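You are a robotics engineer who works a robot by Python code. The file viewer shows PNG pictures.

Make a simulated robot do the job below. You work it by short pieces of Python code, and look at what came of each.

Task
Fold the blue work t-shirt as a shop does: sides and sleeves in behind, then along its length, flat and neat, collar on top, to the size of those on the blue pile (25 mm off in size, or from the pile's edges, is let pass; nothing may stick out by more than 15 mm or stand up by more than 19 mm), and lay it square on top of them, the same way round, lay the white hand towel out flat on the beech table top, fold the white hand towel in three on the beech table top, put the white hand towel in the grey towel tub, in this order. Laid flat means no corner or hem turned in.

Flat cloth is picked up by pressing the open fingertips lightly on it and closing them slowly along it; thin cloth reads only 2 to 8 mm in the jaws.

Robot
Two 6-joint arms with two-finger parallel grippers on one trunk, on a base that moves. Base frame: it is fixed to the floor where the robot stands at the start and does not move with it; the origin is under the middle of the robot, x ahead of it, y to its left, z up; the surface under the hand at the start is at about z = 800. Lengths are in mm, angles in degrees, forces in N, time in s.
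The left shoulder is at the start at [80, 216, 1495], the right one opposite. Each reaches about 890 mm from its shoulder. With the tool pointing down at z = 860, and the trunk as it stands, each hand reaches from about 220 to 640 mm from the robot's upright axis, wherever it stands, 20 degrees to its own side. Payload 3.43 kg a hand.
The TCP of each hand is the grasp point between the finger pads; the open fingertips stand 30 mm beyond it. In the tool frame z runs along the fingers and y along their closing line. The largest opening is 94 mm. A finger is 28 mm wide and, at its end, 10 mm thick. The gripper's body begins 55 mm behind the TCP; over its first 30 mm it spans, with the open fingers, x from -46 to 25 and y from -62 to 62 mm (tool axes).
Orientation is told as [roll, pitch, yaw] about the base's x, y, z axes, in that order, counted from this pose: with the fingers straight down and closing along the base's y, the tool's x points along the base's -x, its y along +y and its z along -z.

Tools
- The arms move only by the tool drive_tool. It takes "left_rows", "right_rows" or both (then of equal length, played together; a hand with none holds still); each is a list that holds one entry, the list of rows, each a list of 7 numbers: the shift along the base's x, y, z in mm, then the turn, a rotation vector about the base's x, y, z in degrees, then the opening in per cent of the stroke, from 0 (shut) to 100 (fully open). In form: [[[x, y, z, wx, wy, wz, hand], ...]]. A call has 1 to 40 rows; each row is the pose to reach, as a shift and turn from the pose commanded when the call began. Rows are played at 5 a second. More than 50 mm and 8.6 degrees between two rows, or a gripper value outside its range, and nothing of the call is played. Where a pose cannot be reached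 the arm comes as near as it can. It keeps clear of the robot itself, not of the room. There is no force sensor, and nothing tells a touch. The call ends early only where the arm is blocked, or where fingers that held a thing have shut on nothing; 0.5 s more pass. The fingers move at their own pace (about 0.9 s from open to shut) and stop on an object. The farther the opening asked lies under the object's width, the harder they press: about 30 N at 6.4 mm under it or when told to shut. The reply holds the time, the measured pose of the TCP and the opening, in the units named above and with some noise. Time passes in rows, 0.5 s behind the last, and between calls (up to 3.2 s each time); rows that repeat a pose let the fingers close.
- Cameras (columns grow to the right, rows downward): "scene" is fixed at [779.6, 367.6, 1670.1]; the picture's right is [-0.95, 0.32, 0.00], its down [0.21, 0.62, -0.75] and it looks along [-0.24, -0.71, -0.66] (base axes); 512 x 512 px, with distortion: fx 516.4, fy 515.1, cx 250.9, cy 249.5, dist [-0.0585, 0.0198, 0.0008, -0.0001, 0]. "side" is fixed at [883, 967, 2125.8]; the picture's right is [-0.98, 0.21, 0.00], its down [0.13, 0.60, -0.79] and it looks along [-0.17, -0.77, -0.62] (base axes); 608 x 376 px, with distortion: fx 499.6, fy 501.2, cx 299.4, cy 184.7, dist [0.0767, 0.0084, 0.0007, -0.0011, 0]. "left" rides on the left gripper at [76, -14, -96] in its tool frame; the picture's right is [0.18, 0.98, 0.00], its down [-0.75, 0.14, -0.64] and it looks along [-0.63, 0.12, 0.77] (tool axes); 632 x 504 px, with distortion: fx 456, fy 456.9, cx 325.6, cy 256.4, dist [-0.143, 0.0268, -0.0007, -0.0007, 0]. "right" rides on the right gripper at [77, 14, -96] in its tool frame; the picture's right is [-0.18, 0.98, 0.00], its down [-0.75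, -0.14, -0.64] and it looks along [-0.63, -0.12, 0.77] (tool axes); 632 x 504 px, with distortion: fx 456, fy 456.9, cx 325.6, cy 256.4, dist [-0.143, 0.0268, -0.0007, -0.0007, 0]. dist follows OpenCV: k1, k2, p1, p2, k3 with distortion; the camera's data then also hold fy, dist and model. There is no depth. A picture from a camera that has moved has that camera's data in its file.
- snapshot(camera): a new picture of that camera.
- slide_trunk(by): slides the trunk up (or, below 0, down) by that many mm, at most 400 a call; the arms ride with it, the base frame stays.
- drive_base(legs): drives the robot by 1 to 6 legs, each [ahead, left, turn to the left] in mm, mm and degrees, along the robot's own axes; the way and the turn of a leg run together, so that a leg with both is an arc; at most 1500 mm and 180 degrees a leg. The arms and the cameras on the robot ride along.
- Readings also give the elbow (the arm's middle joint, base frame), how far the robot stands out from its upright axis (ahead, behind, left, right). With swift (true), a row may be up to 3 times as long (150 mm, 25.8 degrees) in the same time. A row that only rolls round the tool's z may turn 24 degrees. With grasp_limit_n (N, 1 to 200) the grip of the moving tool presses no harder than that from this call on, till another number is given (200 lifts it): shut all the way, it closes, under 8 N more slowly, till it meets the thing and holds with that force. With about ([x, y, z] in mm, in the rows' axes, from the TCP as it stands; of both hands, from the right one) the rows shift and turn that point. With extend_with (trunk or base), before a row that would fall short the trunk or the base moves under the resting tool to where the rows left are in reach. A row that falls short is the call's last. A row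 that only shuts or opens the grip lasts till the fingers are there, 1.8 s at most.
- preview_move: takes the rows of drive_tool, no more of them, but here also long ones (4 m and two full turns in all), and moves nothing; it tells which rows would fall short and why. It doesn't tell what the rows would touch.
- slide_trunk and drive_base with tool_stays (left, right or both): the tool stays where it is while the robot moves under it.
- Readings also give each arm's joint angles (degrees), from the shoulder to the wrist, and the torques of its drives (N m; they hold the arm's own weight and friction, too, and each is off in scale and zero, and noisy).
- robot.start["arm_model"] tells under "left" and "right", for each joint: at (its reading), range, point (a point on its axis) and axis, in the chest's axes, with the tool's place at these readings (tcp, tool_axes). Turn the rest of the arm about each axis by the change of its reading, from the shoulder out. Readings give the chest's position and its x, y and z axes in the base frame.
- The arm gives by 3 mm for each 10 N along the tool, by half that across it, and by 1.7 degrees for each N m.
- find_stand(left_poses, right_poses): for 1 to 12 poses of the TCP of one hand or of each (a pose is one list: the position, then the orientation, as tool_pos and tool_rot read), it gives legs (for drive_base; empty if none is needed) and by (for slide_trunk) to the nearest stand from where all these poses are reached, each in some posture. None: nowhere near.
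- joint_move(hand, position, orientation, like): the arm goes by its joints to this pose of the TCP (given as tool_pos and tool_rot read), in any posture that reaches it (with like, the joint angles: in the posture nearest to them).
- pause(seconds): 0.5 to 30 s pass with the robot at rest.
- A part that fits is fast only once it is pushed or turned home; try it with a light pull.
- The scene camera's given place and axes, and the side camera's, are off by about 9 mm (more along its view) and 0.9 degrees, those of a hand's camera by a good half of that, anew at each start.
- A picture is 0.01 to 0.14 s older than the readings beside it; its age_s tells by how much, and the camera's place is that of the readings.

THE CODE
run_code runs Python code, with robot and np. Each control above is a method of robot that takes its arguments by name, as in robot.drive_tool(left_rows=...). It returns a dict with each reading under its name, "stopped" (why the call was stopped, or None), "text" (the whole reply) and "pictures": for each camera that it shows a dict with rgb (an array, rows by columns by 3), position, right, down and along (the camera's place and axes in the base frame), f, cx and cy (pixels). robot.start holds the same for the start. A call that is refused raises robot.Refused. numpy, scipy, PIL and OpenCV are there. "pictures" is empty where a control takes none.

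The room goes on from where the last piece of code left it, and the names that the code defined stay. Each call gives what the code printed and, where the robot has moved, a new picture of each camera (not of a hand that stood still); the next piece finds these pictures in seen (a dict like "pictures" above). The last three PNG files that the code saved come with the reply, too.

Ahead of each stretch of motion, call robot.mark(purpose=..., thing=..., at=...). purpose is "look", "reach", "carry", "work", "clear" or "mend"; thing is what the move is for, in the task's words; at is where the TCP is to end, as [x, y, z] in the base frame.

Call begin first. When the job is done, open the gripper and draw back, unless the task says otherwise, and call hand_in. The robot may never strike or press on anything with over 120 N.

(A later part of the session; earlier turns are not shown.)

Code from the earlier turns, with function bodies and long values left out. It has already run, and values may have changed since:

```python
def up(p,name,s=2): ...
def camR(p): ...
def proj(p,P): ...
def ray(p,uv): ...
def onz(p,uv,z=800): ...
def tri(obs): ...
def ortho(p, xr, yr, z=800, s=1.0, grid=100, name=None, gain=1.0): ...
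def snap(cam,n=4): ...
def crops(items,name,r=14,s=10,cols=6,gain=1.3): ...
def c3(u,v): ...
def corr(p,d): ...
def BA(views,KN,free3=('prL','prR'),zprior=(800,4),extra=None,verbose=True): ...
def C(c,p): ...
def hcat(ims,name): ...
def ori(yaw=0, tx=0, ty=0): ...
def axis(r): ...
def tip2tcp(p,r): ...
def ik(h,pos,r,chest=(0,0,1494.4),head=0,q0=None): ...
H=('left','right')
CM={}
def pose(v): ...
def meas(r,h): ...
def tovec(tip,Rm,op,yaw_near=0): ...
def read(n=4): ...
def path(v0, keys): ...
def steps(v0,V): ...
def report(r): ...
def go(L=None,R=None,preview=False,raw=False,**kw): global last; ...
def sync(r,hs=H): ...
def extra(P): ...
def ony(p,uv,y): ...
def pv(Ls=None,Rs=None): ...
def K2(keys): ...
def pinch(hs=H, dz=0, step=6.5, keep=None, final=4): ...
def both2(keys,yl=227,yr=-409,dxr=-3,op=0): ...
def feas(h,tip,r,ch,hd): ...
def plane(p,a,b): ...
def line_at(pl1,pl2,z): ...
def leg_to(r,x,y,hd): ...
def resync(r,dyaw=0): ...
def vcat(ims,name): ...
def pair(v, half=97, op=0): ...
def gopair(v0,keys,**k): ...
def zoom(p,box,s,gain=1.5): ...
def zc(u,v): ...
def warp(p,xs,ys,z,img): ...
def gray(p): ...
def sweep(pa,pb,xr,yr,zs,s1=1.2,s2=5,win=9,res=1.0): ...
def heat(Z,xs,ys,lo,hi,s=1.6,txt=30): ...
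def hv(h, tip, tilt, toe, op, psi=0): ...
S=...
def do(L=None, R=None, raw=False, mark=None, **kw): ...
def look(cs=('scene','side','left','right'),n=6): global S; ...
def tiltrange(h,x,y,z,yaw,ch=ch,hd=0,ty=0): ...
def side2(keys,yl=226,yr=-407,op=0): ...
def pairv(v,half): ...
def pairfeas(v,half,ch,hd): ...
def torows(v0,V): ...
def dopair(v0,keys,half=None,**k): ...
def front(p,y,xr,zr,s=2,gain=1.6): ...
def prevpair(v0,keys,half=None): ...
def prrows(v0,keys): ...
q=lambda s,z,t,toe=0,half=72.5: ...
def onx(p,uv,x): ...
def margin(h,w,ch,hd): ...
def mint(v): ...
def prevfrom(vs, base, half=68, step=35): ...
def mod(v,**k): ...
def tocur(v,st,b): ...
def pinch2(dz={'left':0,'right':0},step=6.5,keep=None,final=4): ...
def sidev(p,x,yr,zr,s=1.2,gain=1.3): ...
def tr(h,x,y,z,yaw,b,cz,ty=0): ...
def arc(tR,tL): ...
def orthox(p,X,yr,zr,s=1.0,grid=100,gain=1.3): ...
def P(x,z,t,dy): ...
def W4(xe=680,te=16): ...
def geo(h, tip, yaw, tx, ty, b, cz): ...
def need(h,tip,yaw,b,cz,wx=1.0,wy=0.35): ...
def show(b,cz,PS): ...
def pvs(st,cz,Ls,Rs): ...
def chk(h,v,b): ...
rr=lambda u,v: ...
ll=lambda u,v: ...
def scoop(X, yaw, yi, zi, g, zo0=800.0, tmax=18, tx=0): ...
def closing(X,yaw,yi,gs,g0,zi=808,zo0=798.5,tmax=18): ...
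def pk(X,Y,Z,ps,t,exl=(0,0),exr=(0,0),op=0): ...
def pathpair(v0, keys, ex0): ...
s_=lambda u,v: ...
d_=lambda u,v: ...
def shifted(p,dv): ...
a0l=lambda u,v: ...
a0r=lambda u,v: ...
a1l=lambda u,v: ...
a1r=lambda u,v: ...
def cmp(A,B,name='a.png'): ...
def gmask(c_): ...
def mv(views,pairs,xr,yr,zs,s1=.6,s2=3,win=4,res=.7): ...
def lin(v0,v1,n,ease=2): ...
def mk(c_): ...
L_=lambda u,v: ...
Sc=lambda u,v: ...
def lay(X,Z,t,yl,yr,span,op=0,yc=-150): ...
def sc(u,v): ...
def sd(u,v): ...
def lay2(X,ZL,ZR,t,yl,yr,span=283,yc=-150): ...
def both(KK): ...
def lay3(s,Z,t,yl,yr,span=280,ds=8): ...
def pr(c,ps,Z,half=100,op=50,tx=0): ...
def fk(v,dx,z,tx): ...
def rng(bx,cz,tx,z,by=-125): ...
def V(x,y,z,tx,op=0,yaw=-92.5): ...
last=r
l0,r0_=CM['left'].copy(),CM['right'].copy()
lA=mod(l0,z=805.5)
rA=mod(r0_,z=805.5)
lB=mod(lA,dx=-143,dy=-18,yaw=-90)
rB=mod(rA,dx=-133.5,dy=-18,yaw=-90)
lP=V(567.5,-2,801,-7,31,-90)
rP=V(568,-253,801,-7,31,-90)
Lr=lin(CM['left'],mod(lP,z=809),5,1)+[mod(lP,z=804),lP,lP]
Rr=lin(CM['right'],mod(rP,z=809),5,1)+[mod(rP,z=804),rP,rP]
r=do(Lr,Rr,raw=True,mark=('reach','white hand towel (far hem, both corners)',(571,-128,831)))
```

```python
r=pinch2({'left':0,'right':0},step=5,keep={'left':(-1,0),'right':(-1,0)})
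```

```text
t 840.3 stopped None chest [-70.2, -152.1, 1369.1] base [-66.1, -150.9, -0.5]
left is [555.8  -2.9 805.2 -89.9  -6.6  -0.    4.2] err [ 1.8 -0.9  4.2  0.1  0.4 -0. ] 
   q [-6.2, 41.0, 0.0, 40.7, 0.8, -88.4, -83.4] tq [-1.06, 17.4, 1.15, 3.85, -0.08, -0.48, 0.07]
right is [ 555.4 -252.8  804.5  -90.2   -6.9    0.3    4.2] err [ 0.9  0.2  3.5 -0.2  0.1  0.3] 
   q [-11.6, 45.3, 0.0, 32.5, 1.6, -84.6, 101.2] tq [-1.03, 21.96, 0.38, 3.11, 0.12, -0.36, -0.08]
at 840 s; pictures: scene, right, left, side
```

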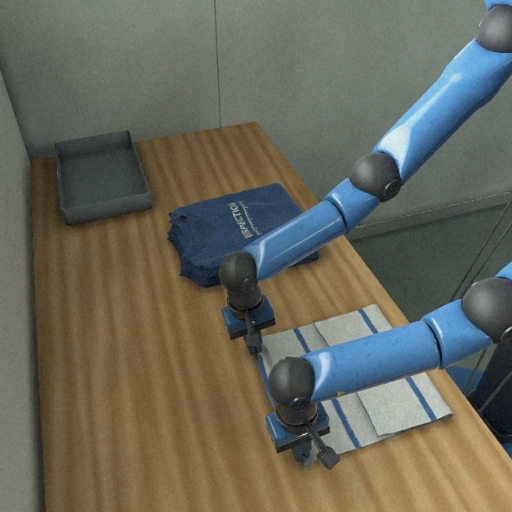

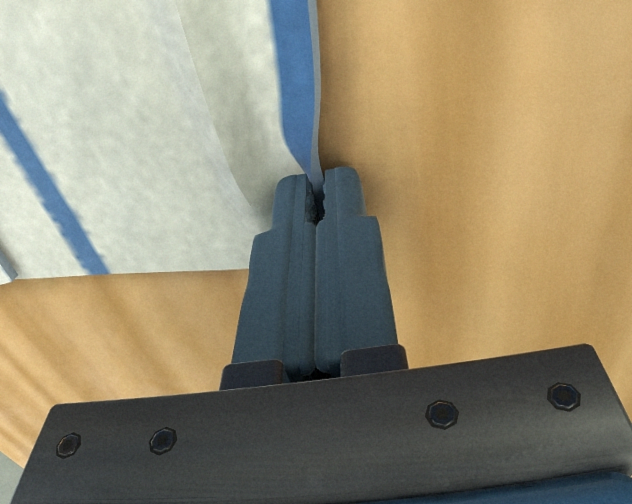

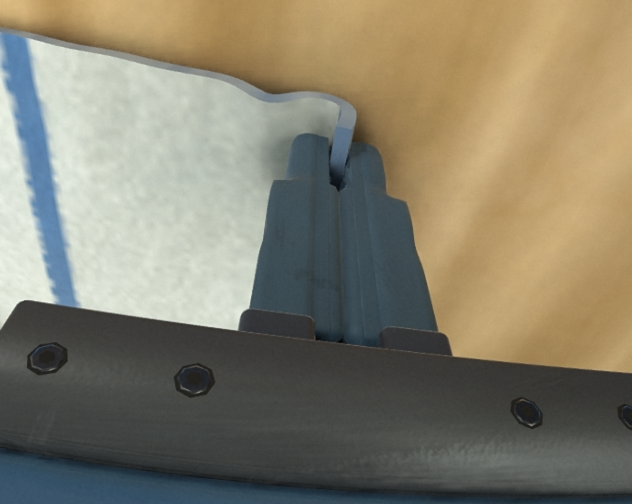

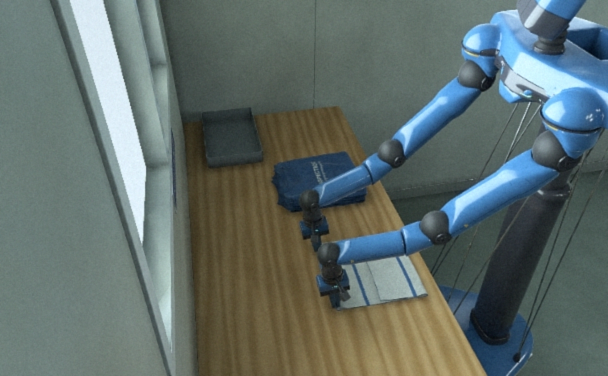

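```python
l0,r0_=CM['left'].copy(),CM['right'].copy()
AR=[(3,549,835,-3),(6,516,884,4),(11,418,910,9),(16,328,882,6),(19,288,846,3),(22,273,821,0)]
Lk=[(n,mod(l0,x=X,z=z,tx=t)) for n,X,z,t in AR]; Rk=[(n,mod(r0_,x=X-(n/22)*2,z=z,tx=t)) for n,X,z,t in AR]
r=do(Lk,Rk,mark=('work','white hand towel (fold the far third over)',(272,-128,851)))
look(n=8)
hcat([ortho(S['scene'],(190,500),(-350,120),z=810,s=1.8,grid=50),ortho(S['side'],(190,500),(-350,120),z=810,s=1.8,grid=50)],'a.png')
hcat([ortho(S['left'],(200,400),(-140,70),z=809,s=3,grid=20),ortho(S['right'],(200,400),(-360,-150),z=809,s=3,grid=20)],'b.png')
```

```text
rows 22 {'left': array([23.2,  2.7]), 'right': array([23.2,  2.7])}
every row is in reach
t 845.2 stopped None chest [-69.2, -152.0, 1369.0] base [-66.1, -151.0, -0.5]
left is [272.5  -1.9 821.5 -89.9   0.3  -0.3   3.1] err [-0.5  0.1  0.5  0.1  0.3 -0.3] 
   q [-13.4, -13.6, 0.0, 119.0, 0.2, -105.0, -76.0] tq [-1.54, 6.27, 1.06, 6.49, -0.02, -0.34, 0.11]
right is [ 270.6 -253.   820.8  -90.1    0.3   -0.     4.2] err [-0.4 -0.  -0.2 -0.1  0.3 -0. ] 
   q [-24.3, -10.8, 0.0, 116.4, -0.1, -105.3, 113.9] tq [0.1, 6.54, 0.28, 5.57, -0.01, -0.05, -0.13]
at 845 s; pictures: scene, right, left, side, a.png, b.png
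```

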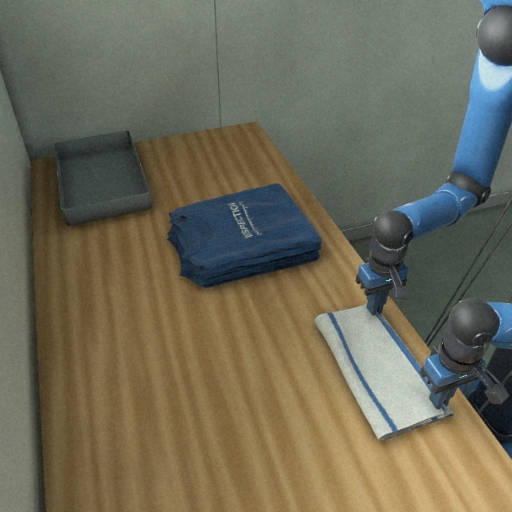

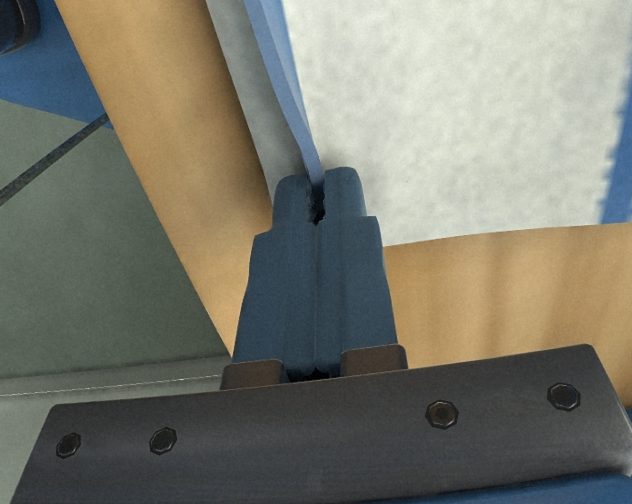

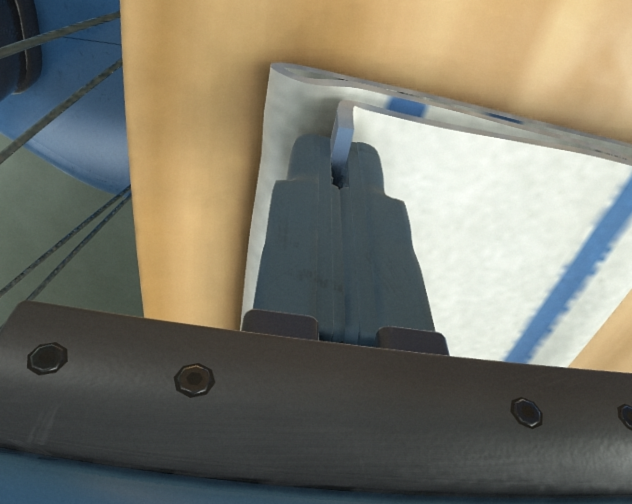

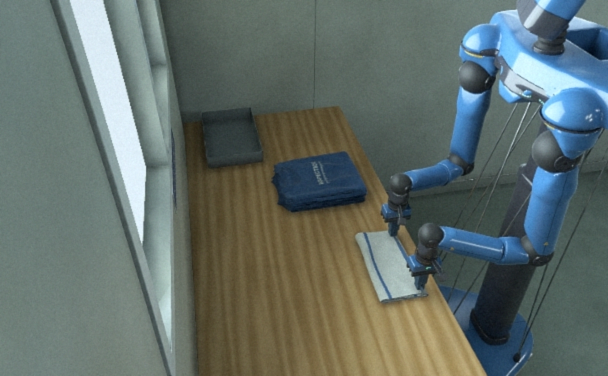

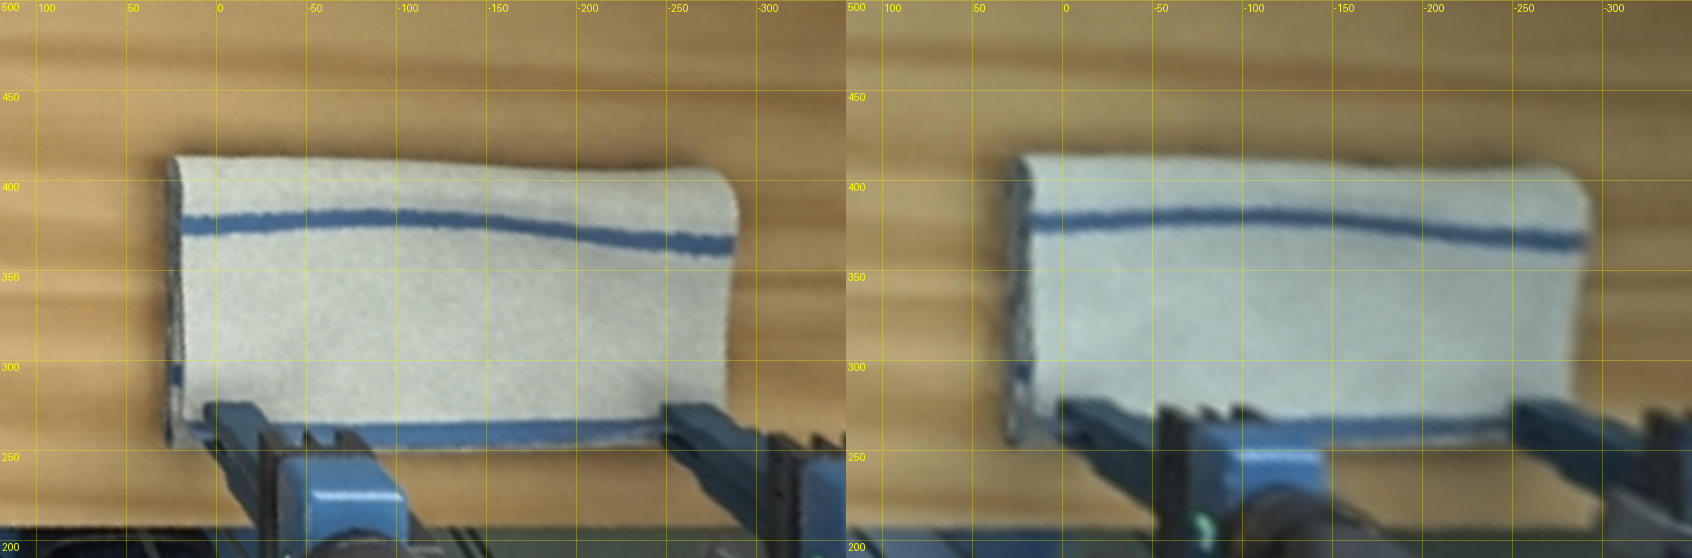

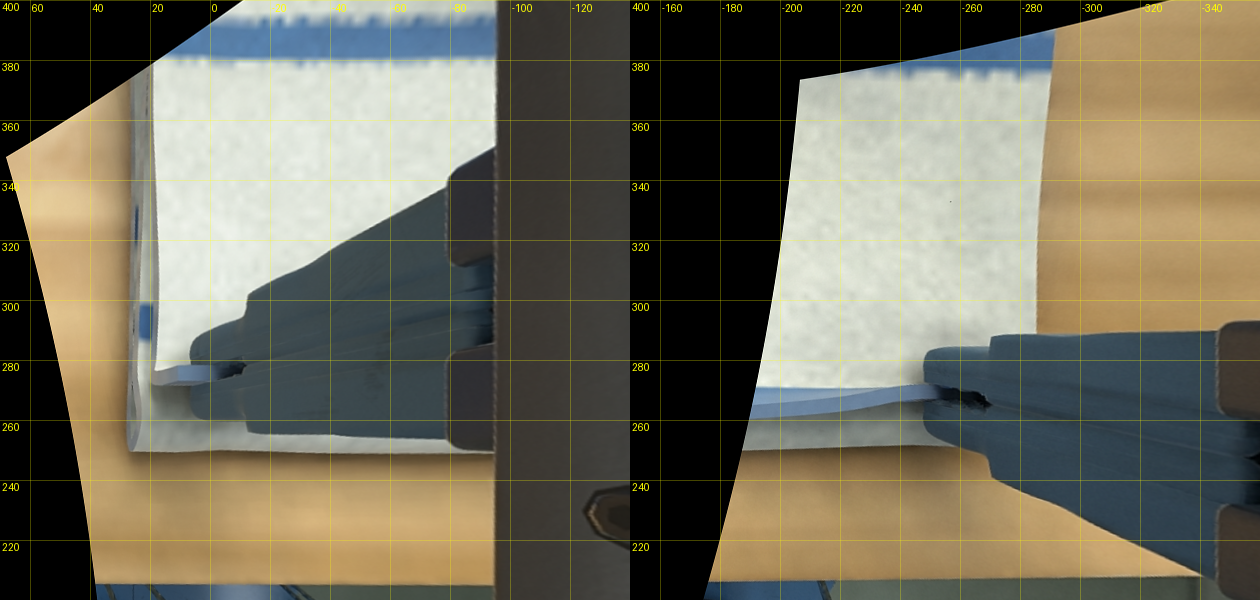

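```python
hcat([zoom(S['scene'],(365,395,465,455),10,1.2),zoom(S['scene'],(305,290,385,350),10,1.2)],'a.png')
hcat([zoom(S['side'],(345,220,440,310),10,1.2)],'b.png')
```

```text
at 845 s; pictures: a.png, b.png
```

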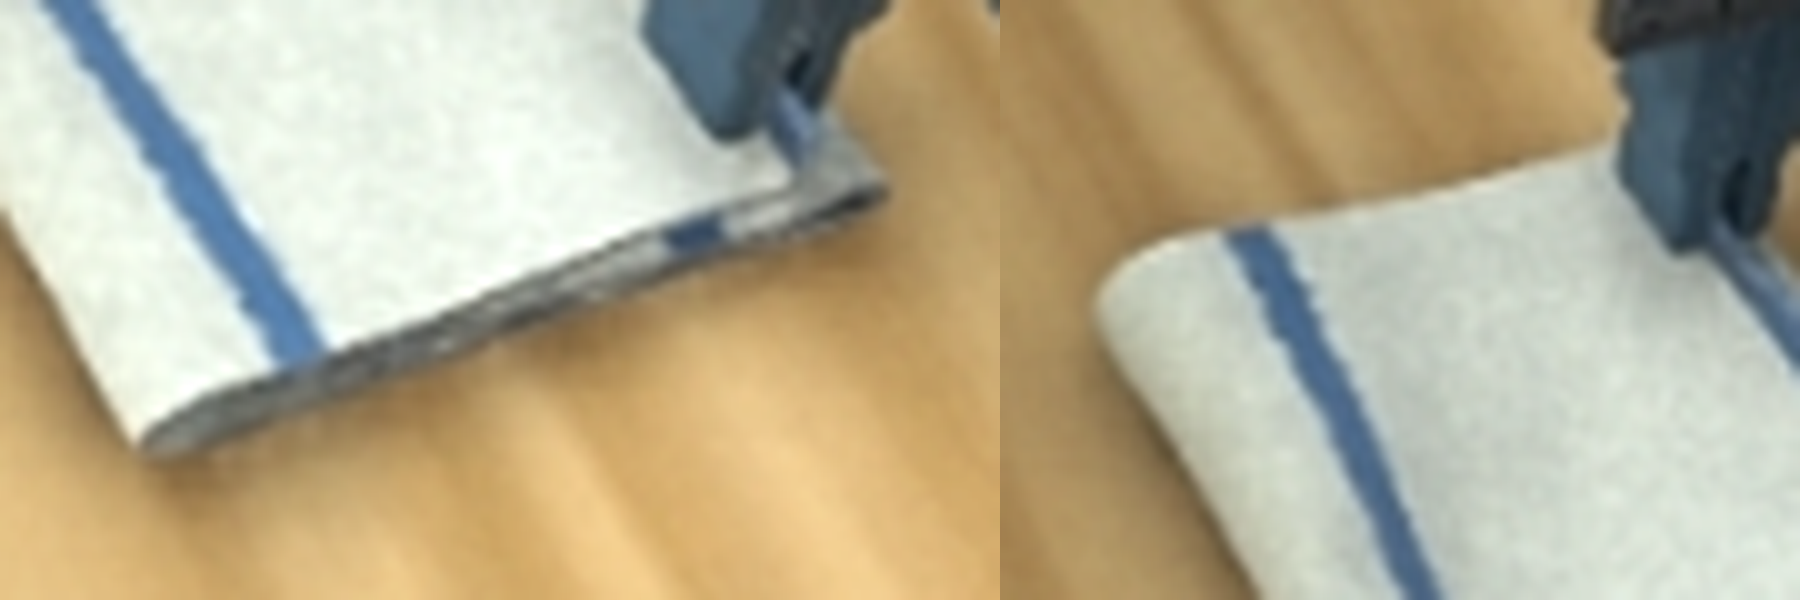

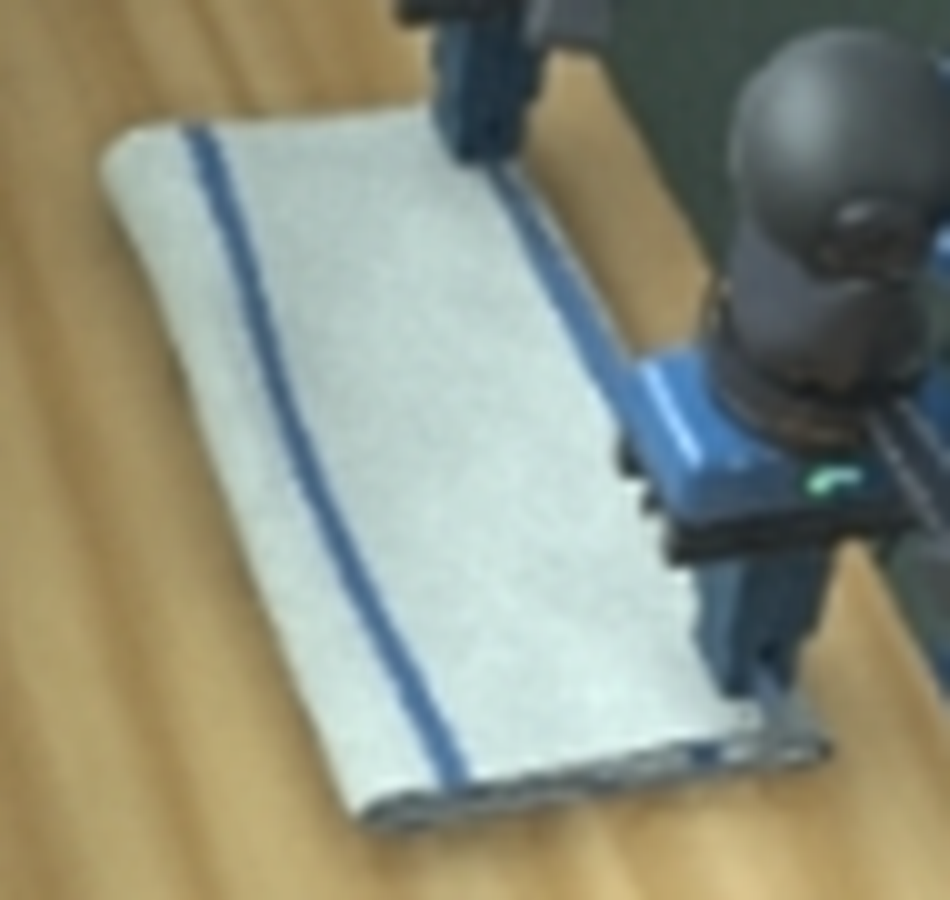

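```python
l0,r0_=CM['left'].copy(),CM['right'].copy()
def rel(v): return [mod(v,op=18,dz=-1),mod(v,op=32,dx=-6,dz=-1),mod(v,op=42,dx=-13,dz=0),mod(v,op=42,dx=-18,dz=2)]
Lr=rel(l0); Rr=rel(r0_)
Lr+=list(path(Lr[-1],[(3,mod(Lr[-1],z=855,dx=4,tx=4)),(10,V(385,-50,858,3,22,-90))]))
Rr+=list(path(Rr[-1],[(3,mod(Rr[-1],z=855,dx=4,tx=4)),(10,V(385,-243,858,3,22,-90))]))
r=do(Lr,Rr,raw=True,mark=('clear','white hand towel (let the hem go; over the new fold)',(385,-146,888)))
look(n=8)
hcat([ortho(S['scene'],(190,500),(-350,120),z=810,s=1.8,grid=50),ortho(S['side'],(190,500),(-350,120),z=810,s=1.8,grid=50)],'a.png')
```

```text
rows 14 {'left': array([28.3,  1.9]), 'right': array([26.9,  1.9])}
every row is in reach
t 848.6 stopped None chest [-69.2, -151.9, 1369.0] base [-66.1, -151.0, -0.5]
left is [384.6 -50.3 857.5 -89.9   3.1   0.1  22.3] err [-0.4 -0.3 -0.5  0.1  0.1  0.1] 
   q [-17.2, 4.9, 0.0, 106.4, -1.1, -108.4, -72.7] tq [-1.67, 12.67, 1.2, 6.93, 0.01, 0.02, 0.11]
right is [ 384.9 -242.9  857.7  -90.1    3.     0.1   21.6] err [-0.1  0.1 -0.3 -0.1  0.   0.1] 
   q [-19.4, 6.0, 0.0, 105.2, -0.9, -108.3, 108.7] tq [-0.71, 13.53, 0.13, 5.77, -0.05, 0.1, -0.08]
at 849 s; pictures: scene, right, left, side, a.png
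```

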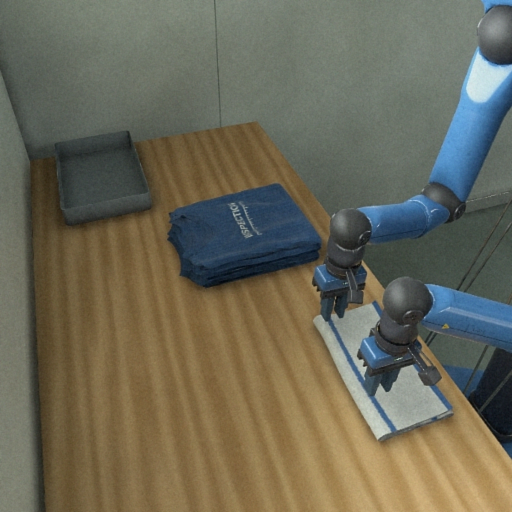

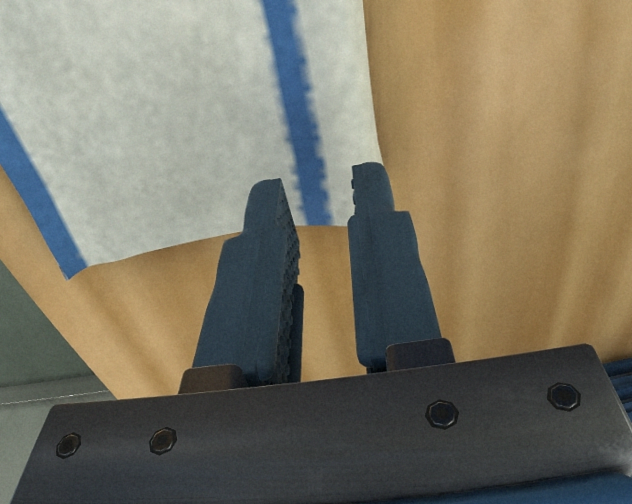

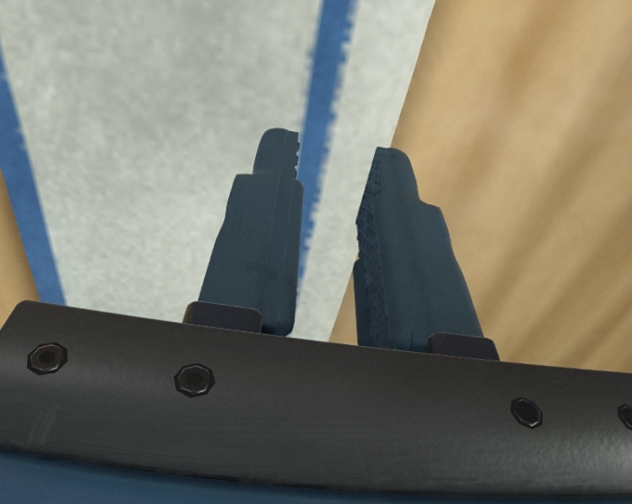

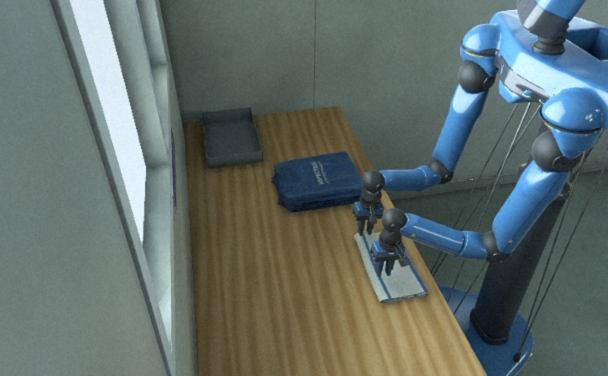

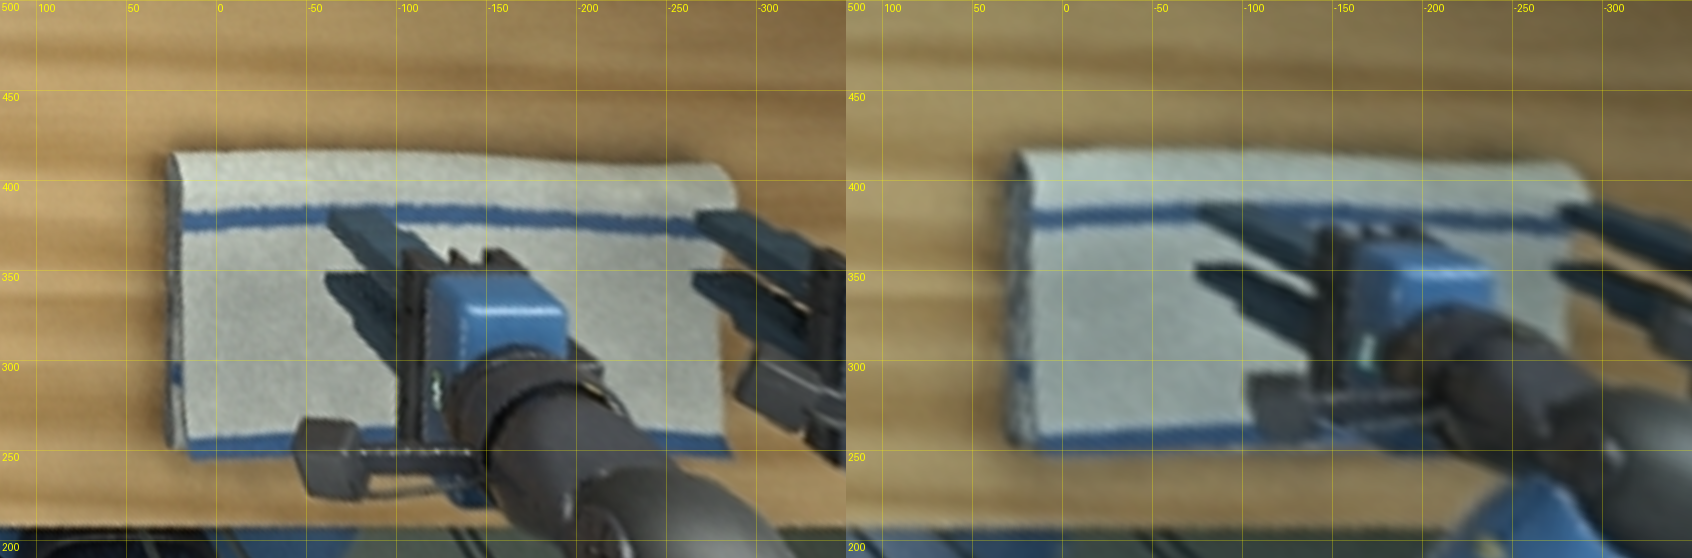

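```python
lA=V(390,-50,810,0,22,-90); rA=V(389,-245,810,0,22,-90)
Lr=lin(CM['left'],mod(lA,z=822),3,1)+[mod(lA,z=816),mod(lA,z=812),lA,lA,lA,mod(lA,z=818)]
Rr=lin(CM['right'],mod(rA,z=822),3,1)+[mod(rA,z=816),mod(rA,z=812),rA,rA,rA,mod(rA,z=818)]
Lr+=list(path(Lr[-1],[(3,mod(lA,z=856,dx=-12,tx=2,op=30)),(11,V(258,-25,868,8,56,-90))]))
Rr+=list(path(Rr[-1],[(3,mod(rA,z=856,dx=-12,tx=2,op=30)),(11,V(258,-228,868,8,56,-90))]))
r=do(Lr,Rr,raw=True,mark=('work','white hand towel (pat the fold flat, hands off)',(254,-126,898)))
look(n=10)
hcat([ortho(S['scene'],(190,500),(-350,120),z=812,s=1.8,grid=50),ortho(S['side'],(190,500),(-350,120),z=812,s=1.8,grid=50)],'a.png')
hcat([ortho(S['left'],(200,430),(-160,50),z=812,s=3,grid=20),ortho(S['right'],(200,430),(-340,-130),z=812,s=3,grid=20)],'b.png')
hcat([zoom(S['scene'],(300,290,470,455),6,1.1)],'c.png')
```

```text
rows 20 {'left': array([22.1,  1.5]), 'right': array([21.7,  1.5])}
every row is in reach
t 853.1 stopped None chest [-69.0, -151.9, 1369.0] base [-66.1, -151.0, -0.5]
left is [257.6 -25.1 868.  -89.9   7.9  -0.2  56.3] err [-0.4 -0.1 -0.   0.1 -0.1 -0.2] 
   q [-22.0, -18.1, 0.0, 130.7, -3.0, -105.2, -68.5] tq [-1.35, 5.87, 1.12, 6.76, 0.04, -0.02, 0.06]
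right is [ 257.3 -228.   868.   -90.     7.9   -0.3   56.1] err [-0.7  0.  -0.   0.  -0.1 -0.3] 
   q [-33.6, -13.4, 0.0, 127.0, -4.7, -107.1, 121.6] tq [-0.87, 5.75, 0.32, 5.74, 0.02, 0.12, -0.03]
at 853 s; pictures: scene, right, left, side, a.png, b.png, c.png
```

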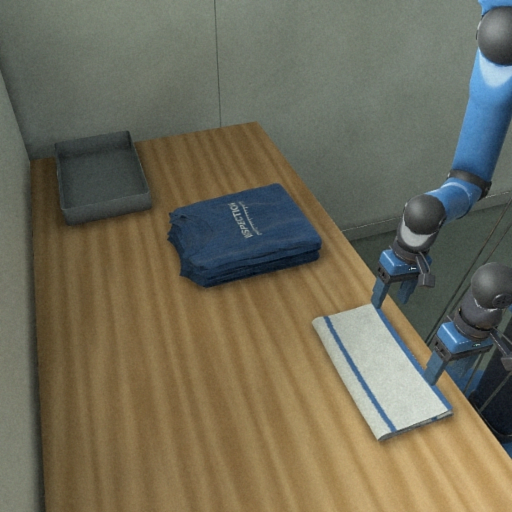

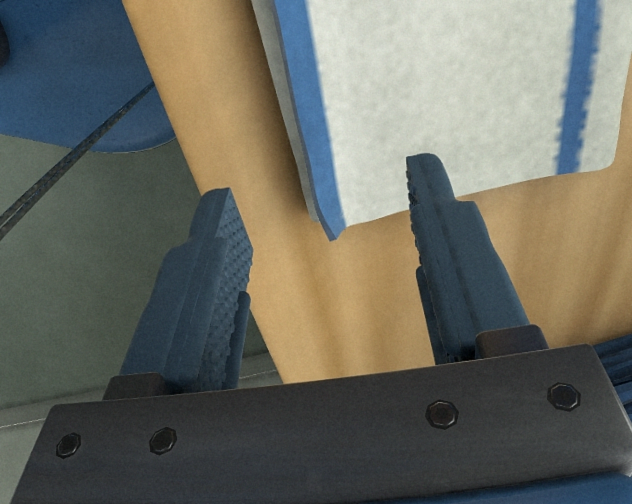

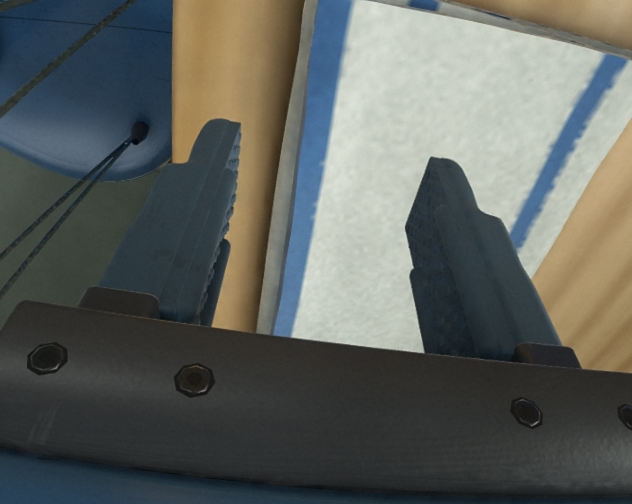

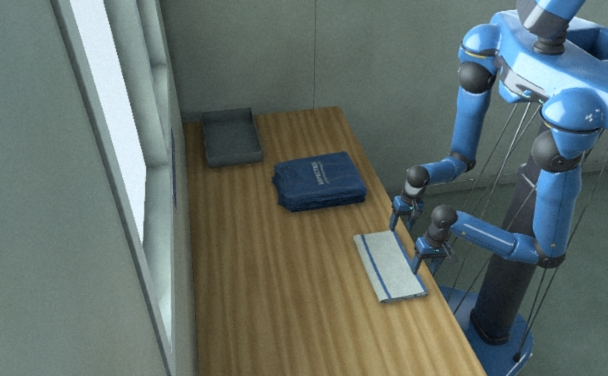

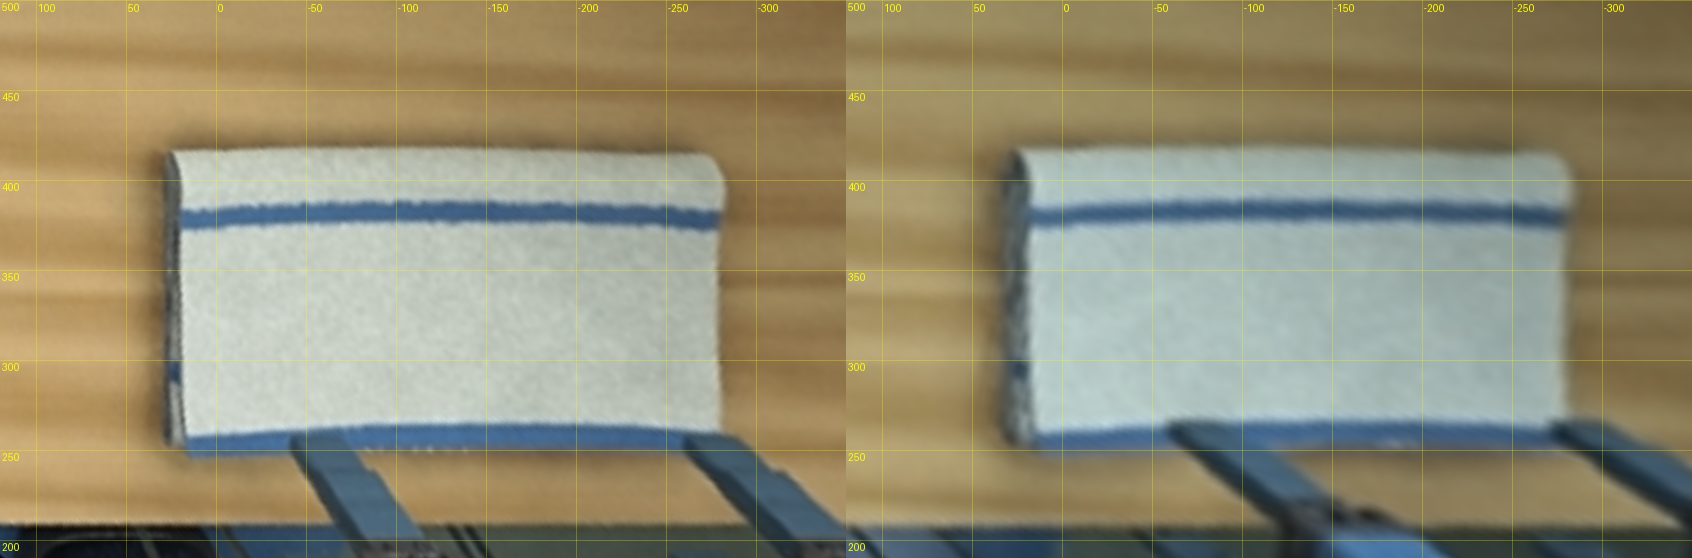

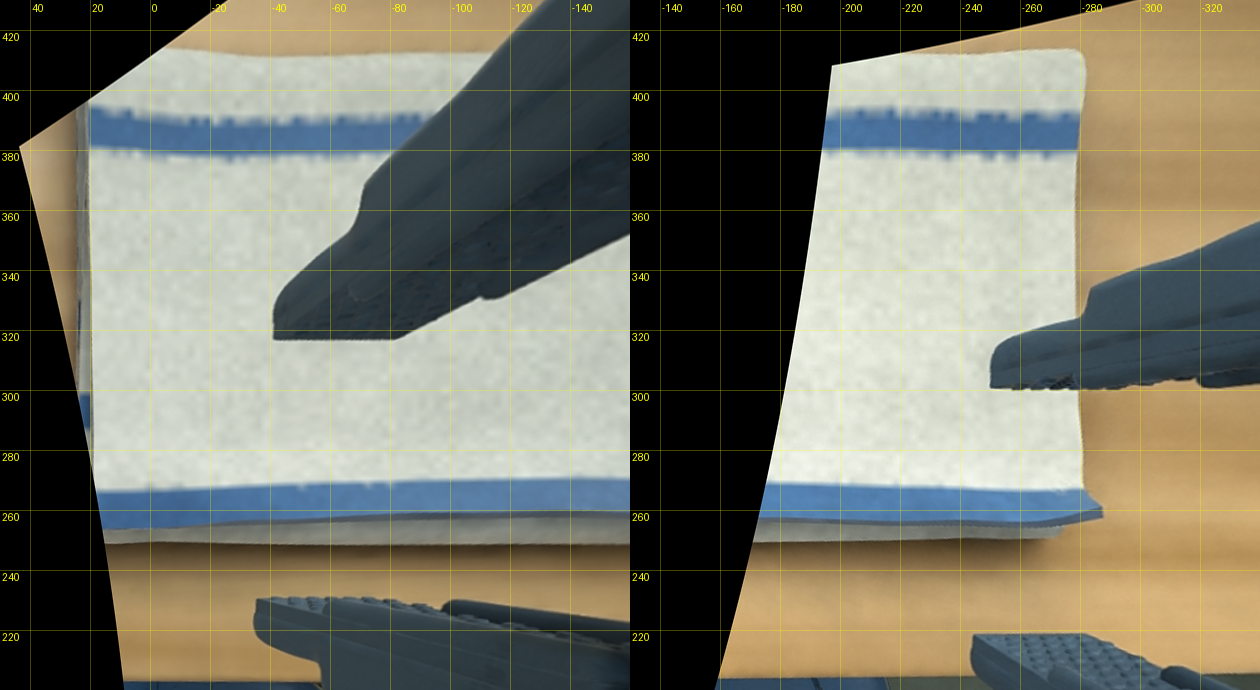

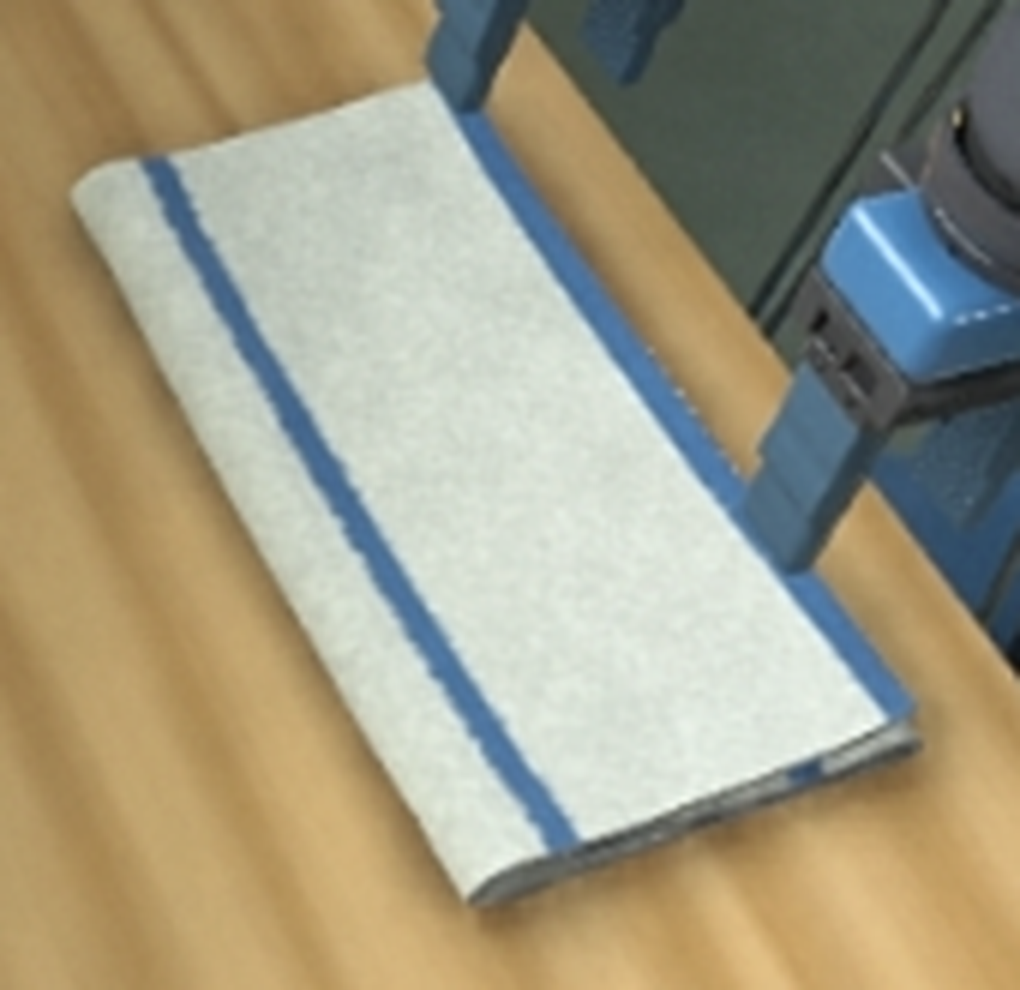

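```python
hcat([ortho(S['scene'],(600,980),(-1280,-760),z=868,s=1.7,grid=50,gain=1.8),ortho(S['side'],(600,980),(-1280,-760),z=868,s=1.7,grid=50,gain=1.8)],'a.png')
hcat([ortho(S['scene'],(600,980),(-1280,-760),z=803,s=1.7,grid=50,gain=1.8),ortho(S['side'],(600,980),(-1280,-760),z=803,s=1.7,grid=50,gain=1.8)],'b.png')
hcat([ortho(S['scene'],(-700,400),(-2400,-700),z=0,s=0.5,grid=100,gain=1.8),ortho(S['side'],(-700,400),(-2400,-700),z=0,s=0.5,grid=100,gain=1.8)],'c.png')
```

```text
at 853 s; pictures: a.png, b.png, c.png
```

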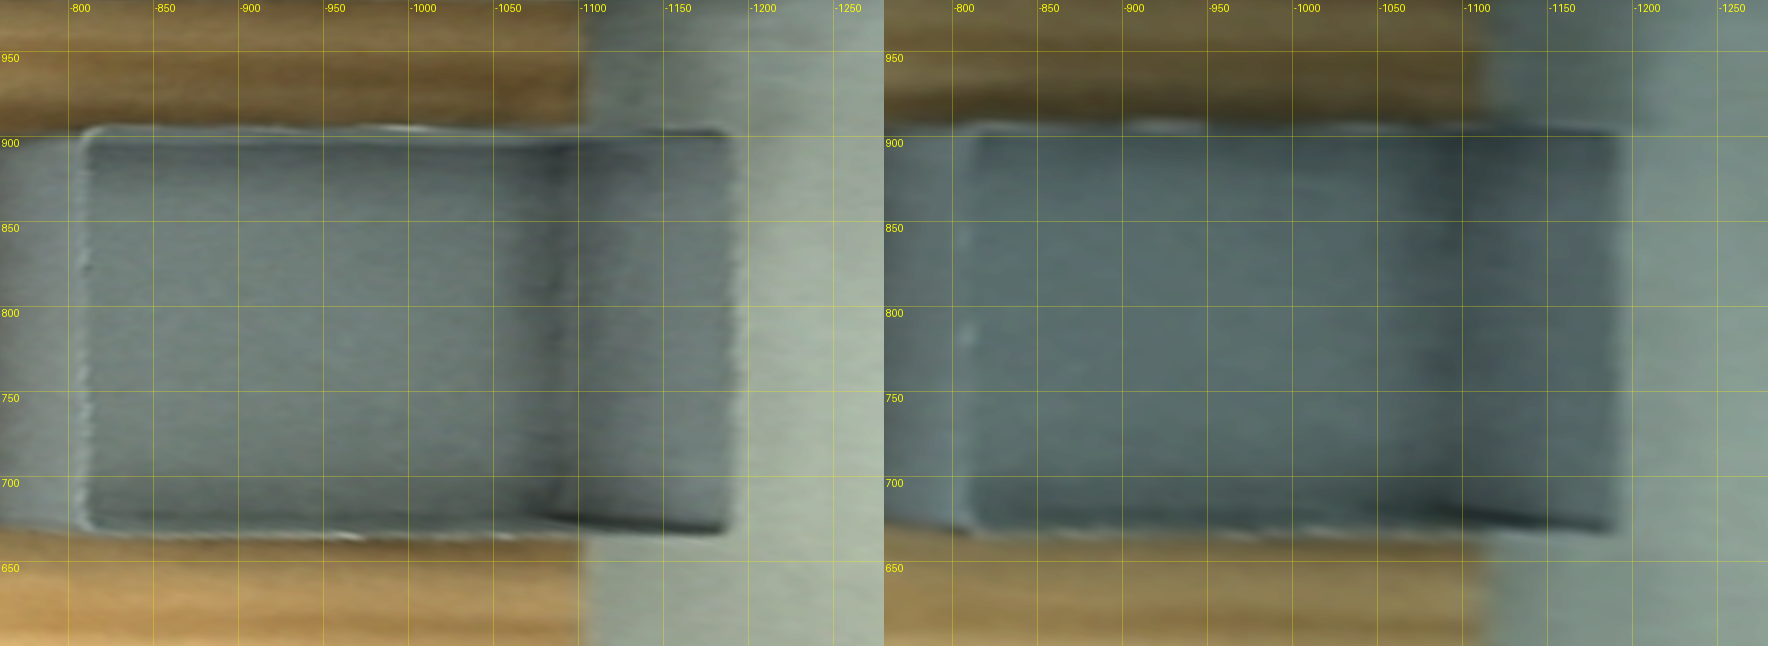

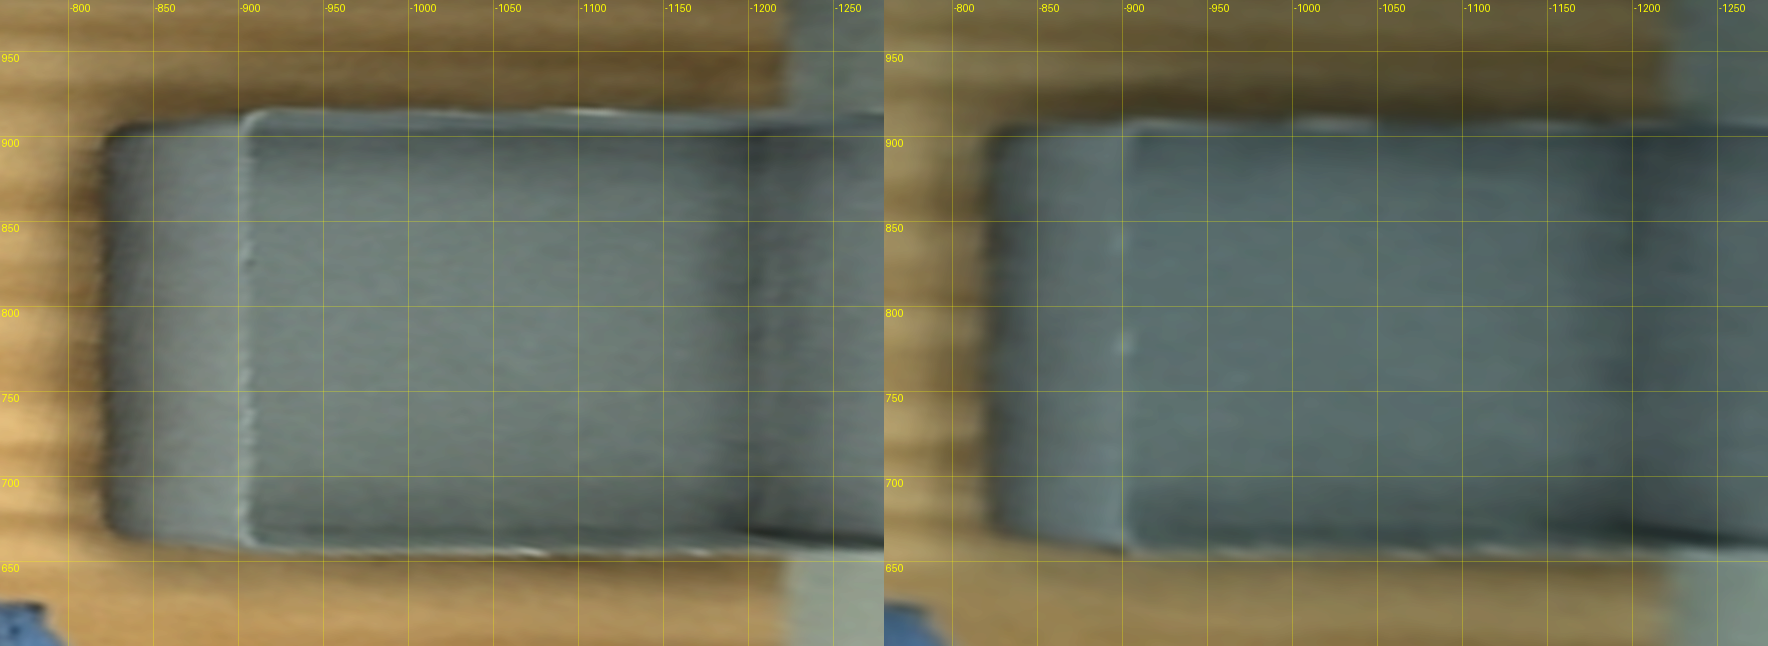

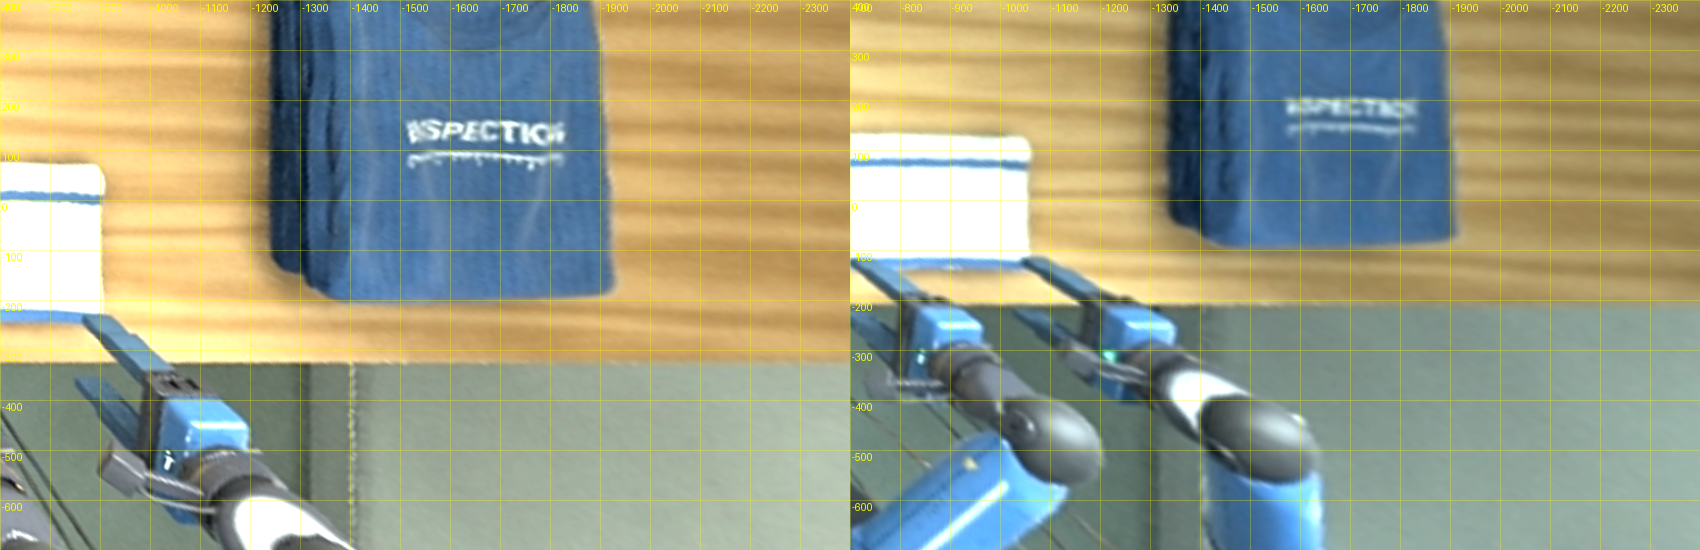

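```python
B1=np.array([-10,-835,-8.5]); CZ=1235
def tp(X,Z,t,op=0,yc=-1014,hw=100): return V(X,yc+hw,Z,t,op,-90),V(X,yc-hw,Z,t,op,-90)
PP=[tp(830,1035,48),tp(835,940,45),tp(800,898,38),tp(765,857,30),tp(738,822,22),tp(738,822,22,40),tp(735,870,24,40),tp(715,940,30,60),tp(600,1000,45,80)]
print(pvs(B1,CZ,[p[0] for p in PP],[p[1] for p in PP]))
for p in PP[:7]: print([np.round(geo(h,v[:3],-90,v[4],0,B1,CZ)) for h,v in zip(H,p)])
st0=np.array(last['robot x, y, heading'],float)
cp=[mod(tocur(v,B1,st0),dz=1369-CZ) for v in PP[0]]; print(np.round(cp,1))
```

```text
every row is in reach
[array([621.,  69.,  50.]), array([620.,  65.,  50.])]
[array([645.,  59.,  39.]), array([645.,  54.,  39.])]
[array([638.,  65.,  42.]), array([637.,  61.,  43.])]
[array([637.,  70.,  43.]), array([635.,  67.,  44.])]
[array([645.,  74.,  39.]), array([644.,  72.,  40.])]
[array([645.,  74.,  39.]), array([644.,  72.,  40.])]
[array([624.,  81.,  48.]), array([621.,  79.,  50.])]
[[ 776.7 -112.3 1169.   -82.    47.5    6.7    0. ]
 [ 804.6 -310.4 1169.   -82.    47.5    6.7    0. ]]
at 853 s; pictures: scene, side
```

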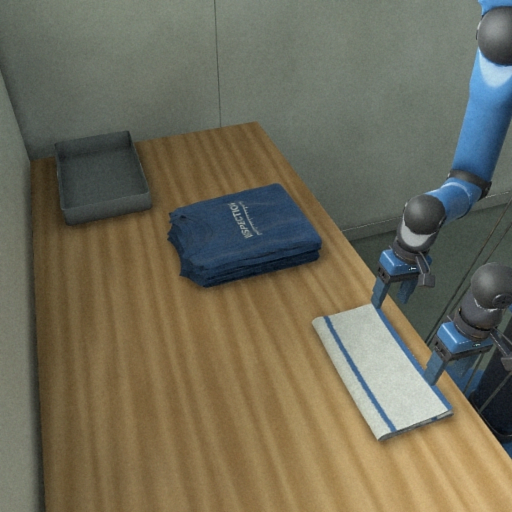

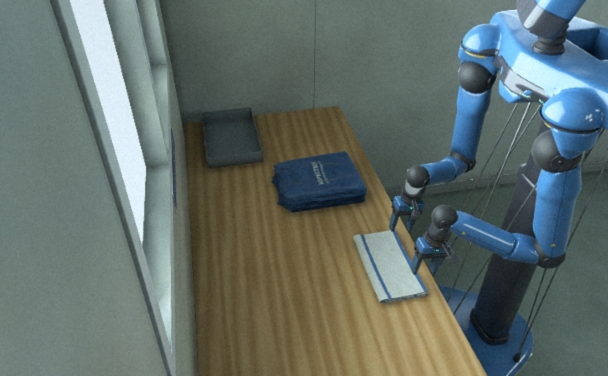

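```python
def scx(Y,xi,zi,g,zo0=799.0,tmax=18):
    t=8.
    for _ in range(8):
        zo=zo0+6*np.sin(np.radians(t)); t=min(tmax,np.degrees(np.arcsin(np.clip((zi-zo)/max(g,1),0,1))))
    c,s=np.cos(np.radians(t)),np.sin(np.radians(t))
    return np.array([xi-g/2*c,Y,zi-g/2*s,-90,t,0,g])
YH={'left':-26.5,'right':-226.5}
a={h:scx(YH[h],287,809.5,46) for h in H}; print(a)
print(pv([a['left'],scx(YH['left'],287,809.5,25),V(282,YH['left'],808,18)],[a['right'],scx(YH['right'],287,809.5,25),V(282,YH['right'],808,18)]))
RR={h:lin(CM[h],mod(a[h],dz=10),6,1)+[mod(a[h],dz=4),a[h],a[h]] for h in H}
r=do(RR['left'],RR['right'],raw=True,mark=('reach','white hand towel (near side, all three layers)',(258,-126,834)))
```

```text
{'left': array([264.5, -26.5, 804.9, -90. ,  11.6,   0. ,  46. ]), 'right': array([ 264.5, -226.5,  804.9,  -90. ,   11.6,    0. ,   46. ])}
every row is in reach
rows 9 {'left': array([10.7,  0.7]), 'right': array([10.7,  0.7])}
every row is in reach
t 855.1 stopped None chest [-70.3, -152.1, 1369.3] base [-66.1, -151.0, -0.5]
left is [264.1 -27.  806.7 -89.8  11.6   0.1  46.1] err [-0.3 -0.5  1.9  0.2 -0.   0.1] 
   q [-23.4, -20.9, 0.0, 121.0, -4.7, -89.5, -66.5] tq [-1.77, 3.66, 1.11, 4.73, 0.26, -0.19, 0.08]
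right is [ 264.1 -226.6  807.1  -90.    11.9   -0.1   45.9] err [-0.4 -0.1  2.3  0.   0.3 -0.1] 
   q [-34.8, -16.5, 0.0, 117.7, -6.8, -91.4, 123.7] tq [-0.24, 2.87, 0.43, 3.85, 0.4, 0.01, -0.1]
at 855 s; pictures: scene, right, left, side
```

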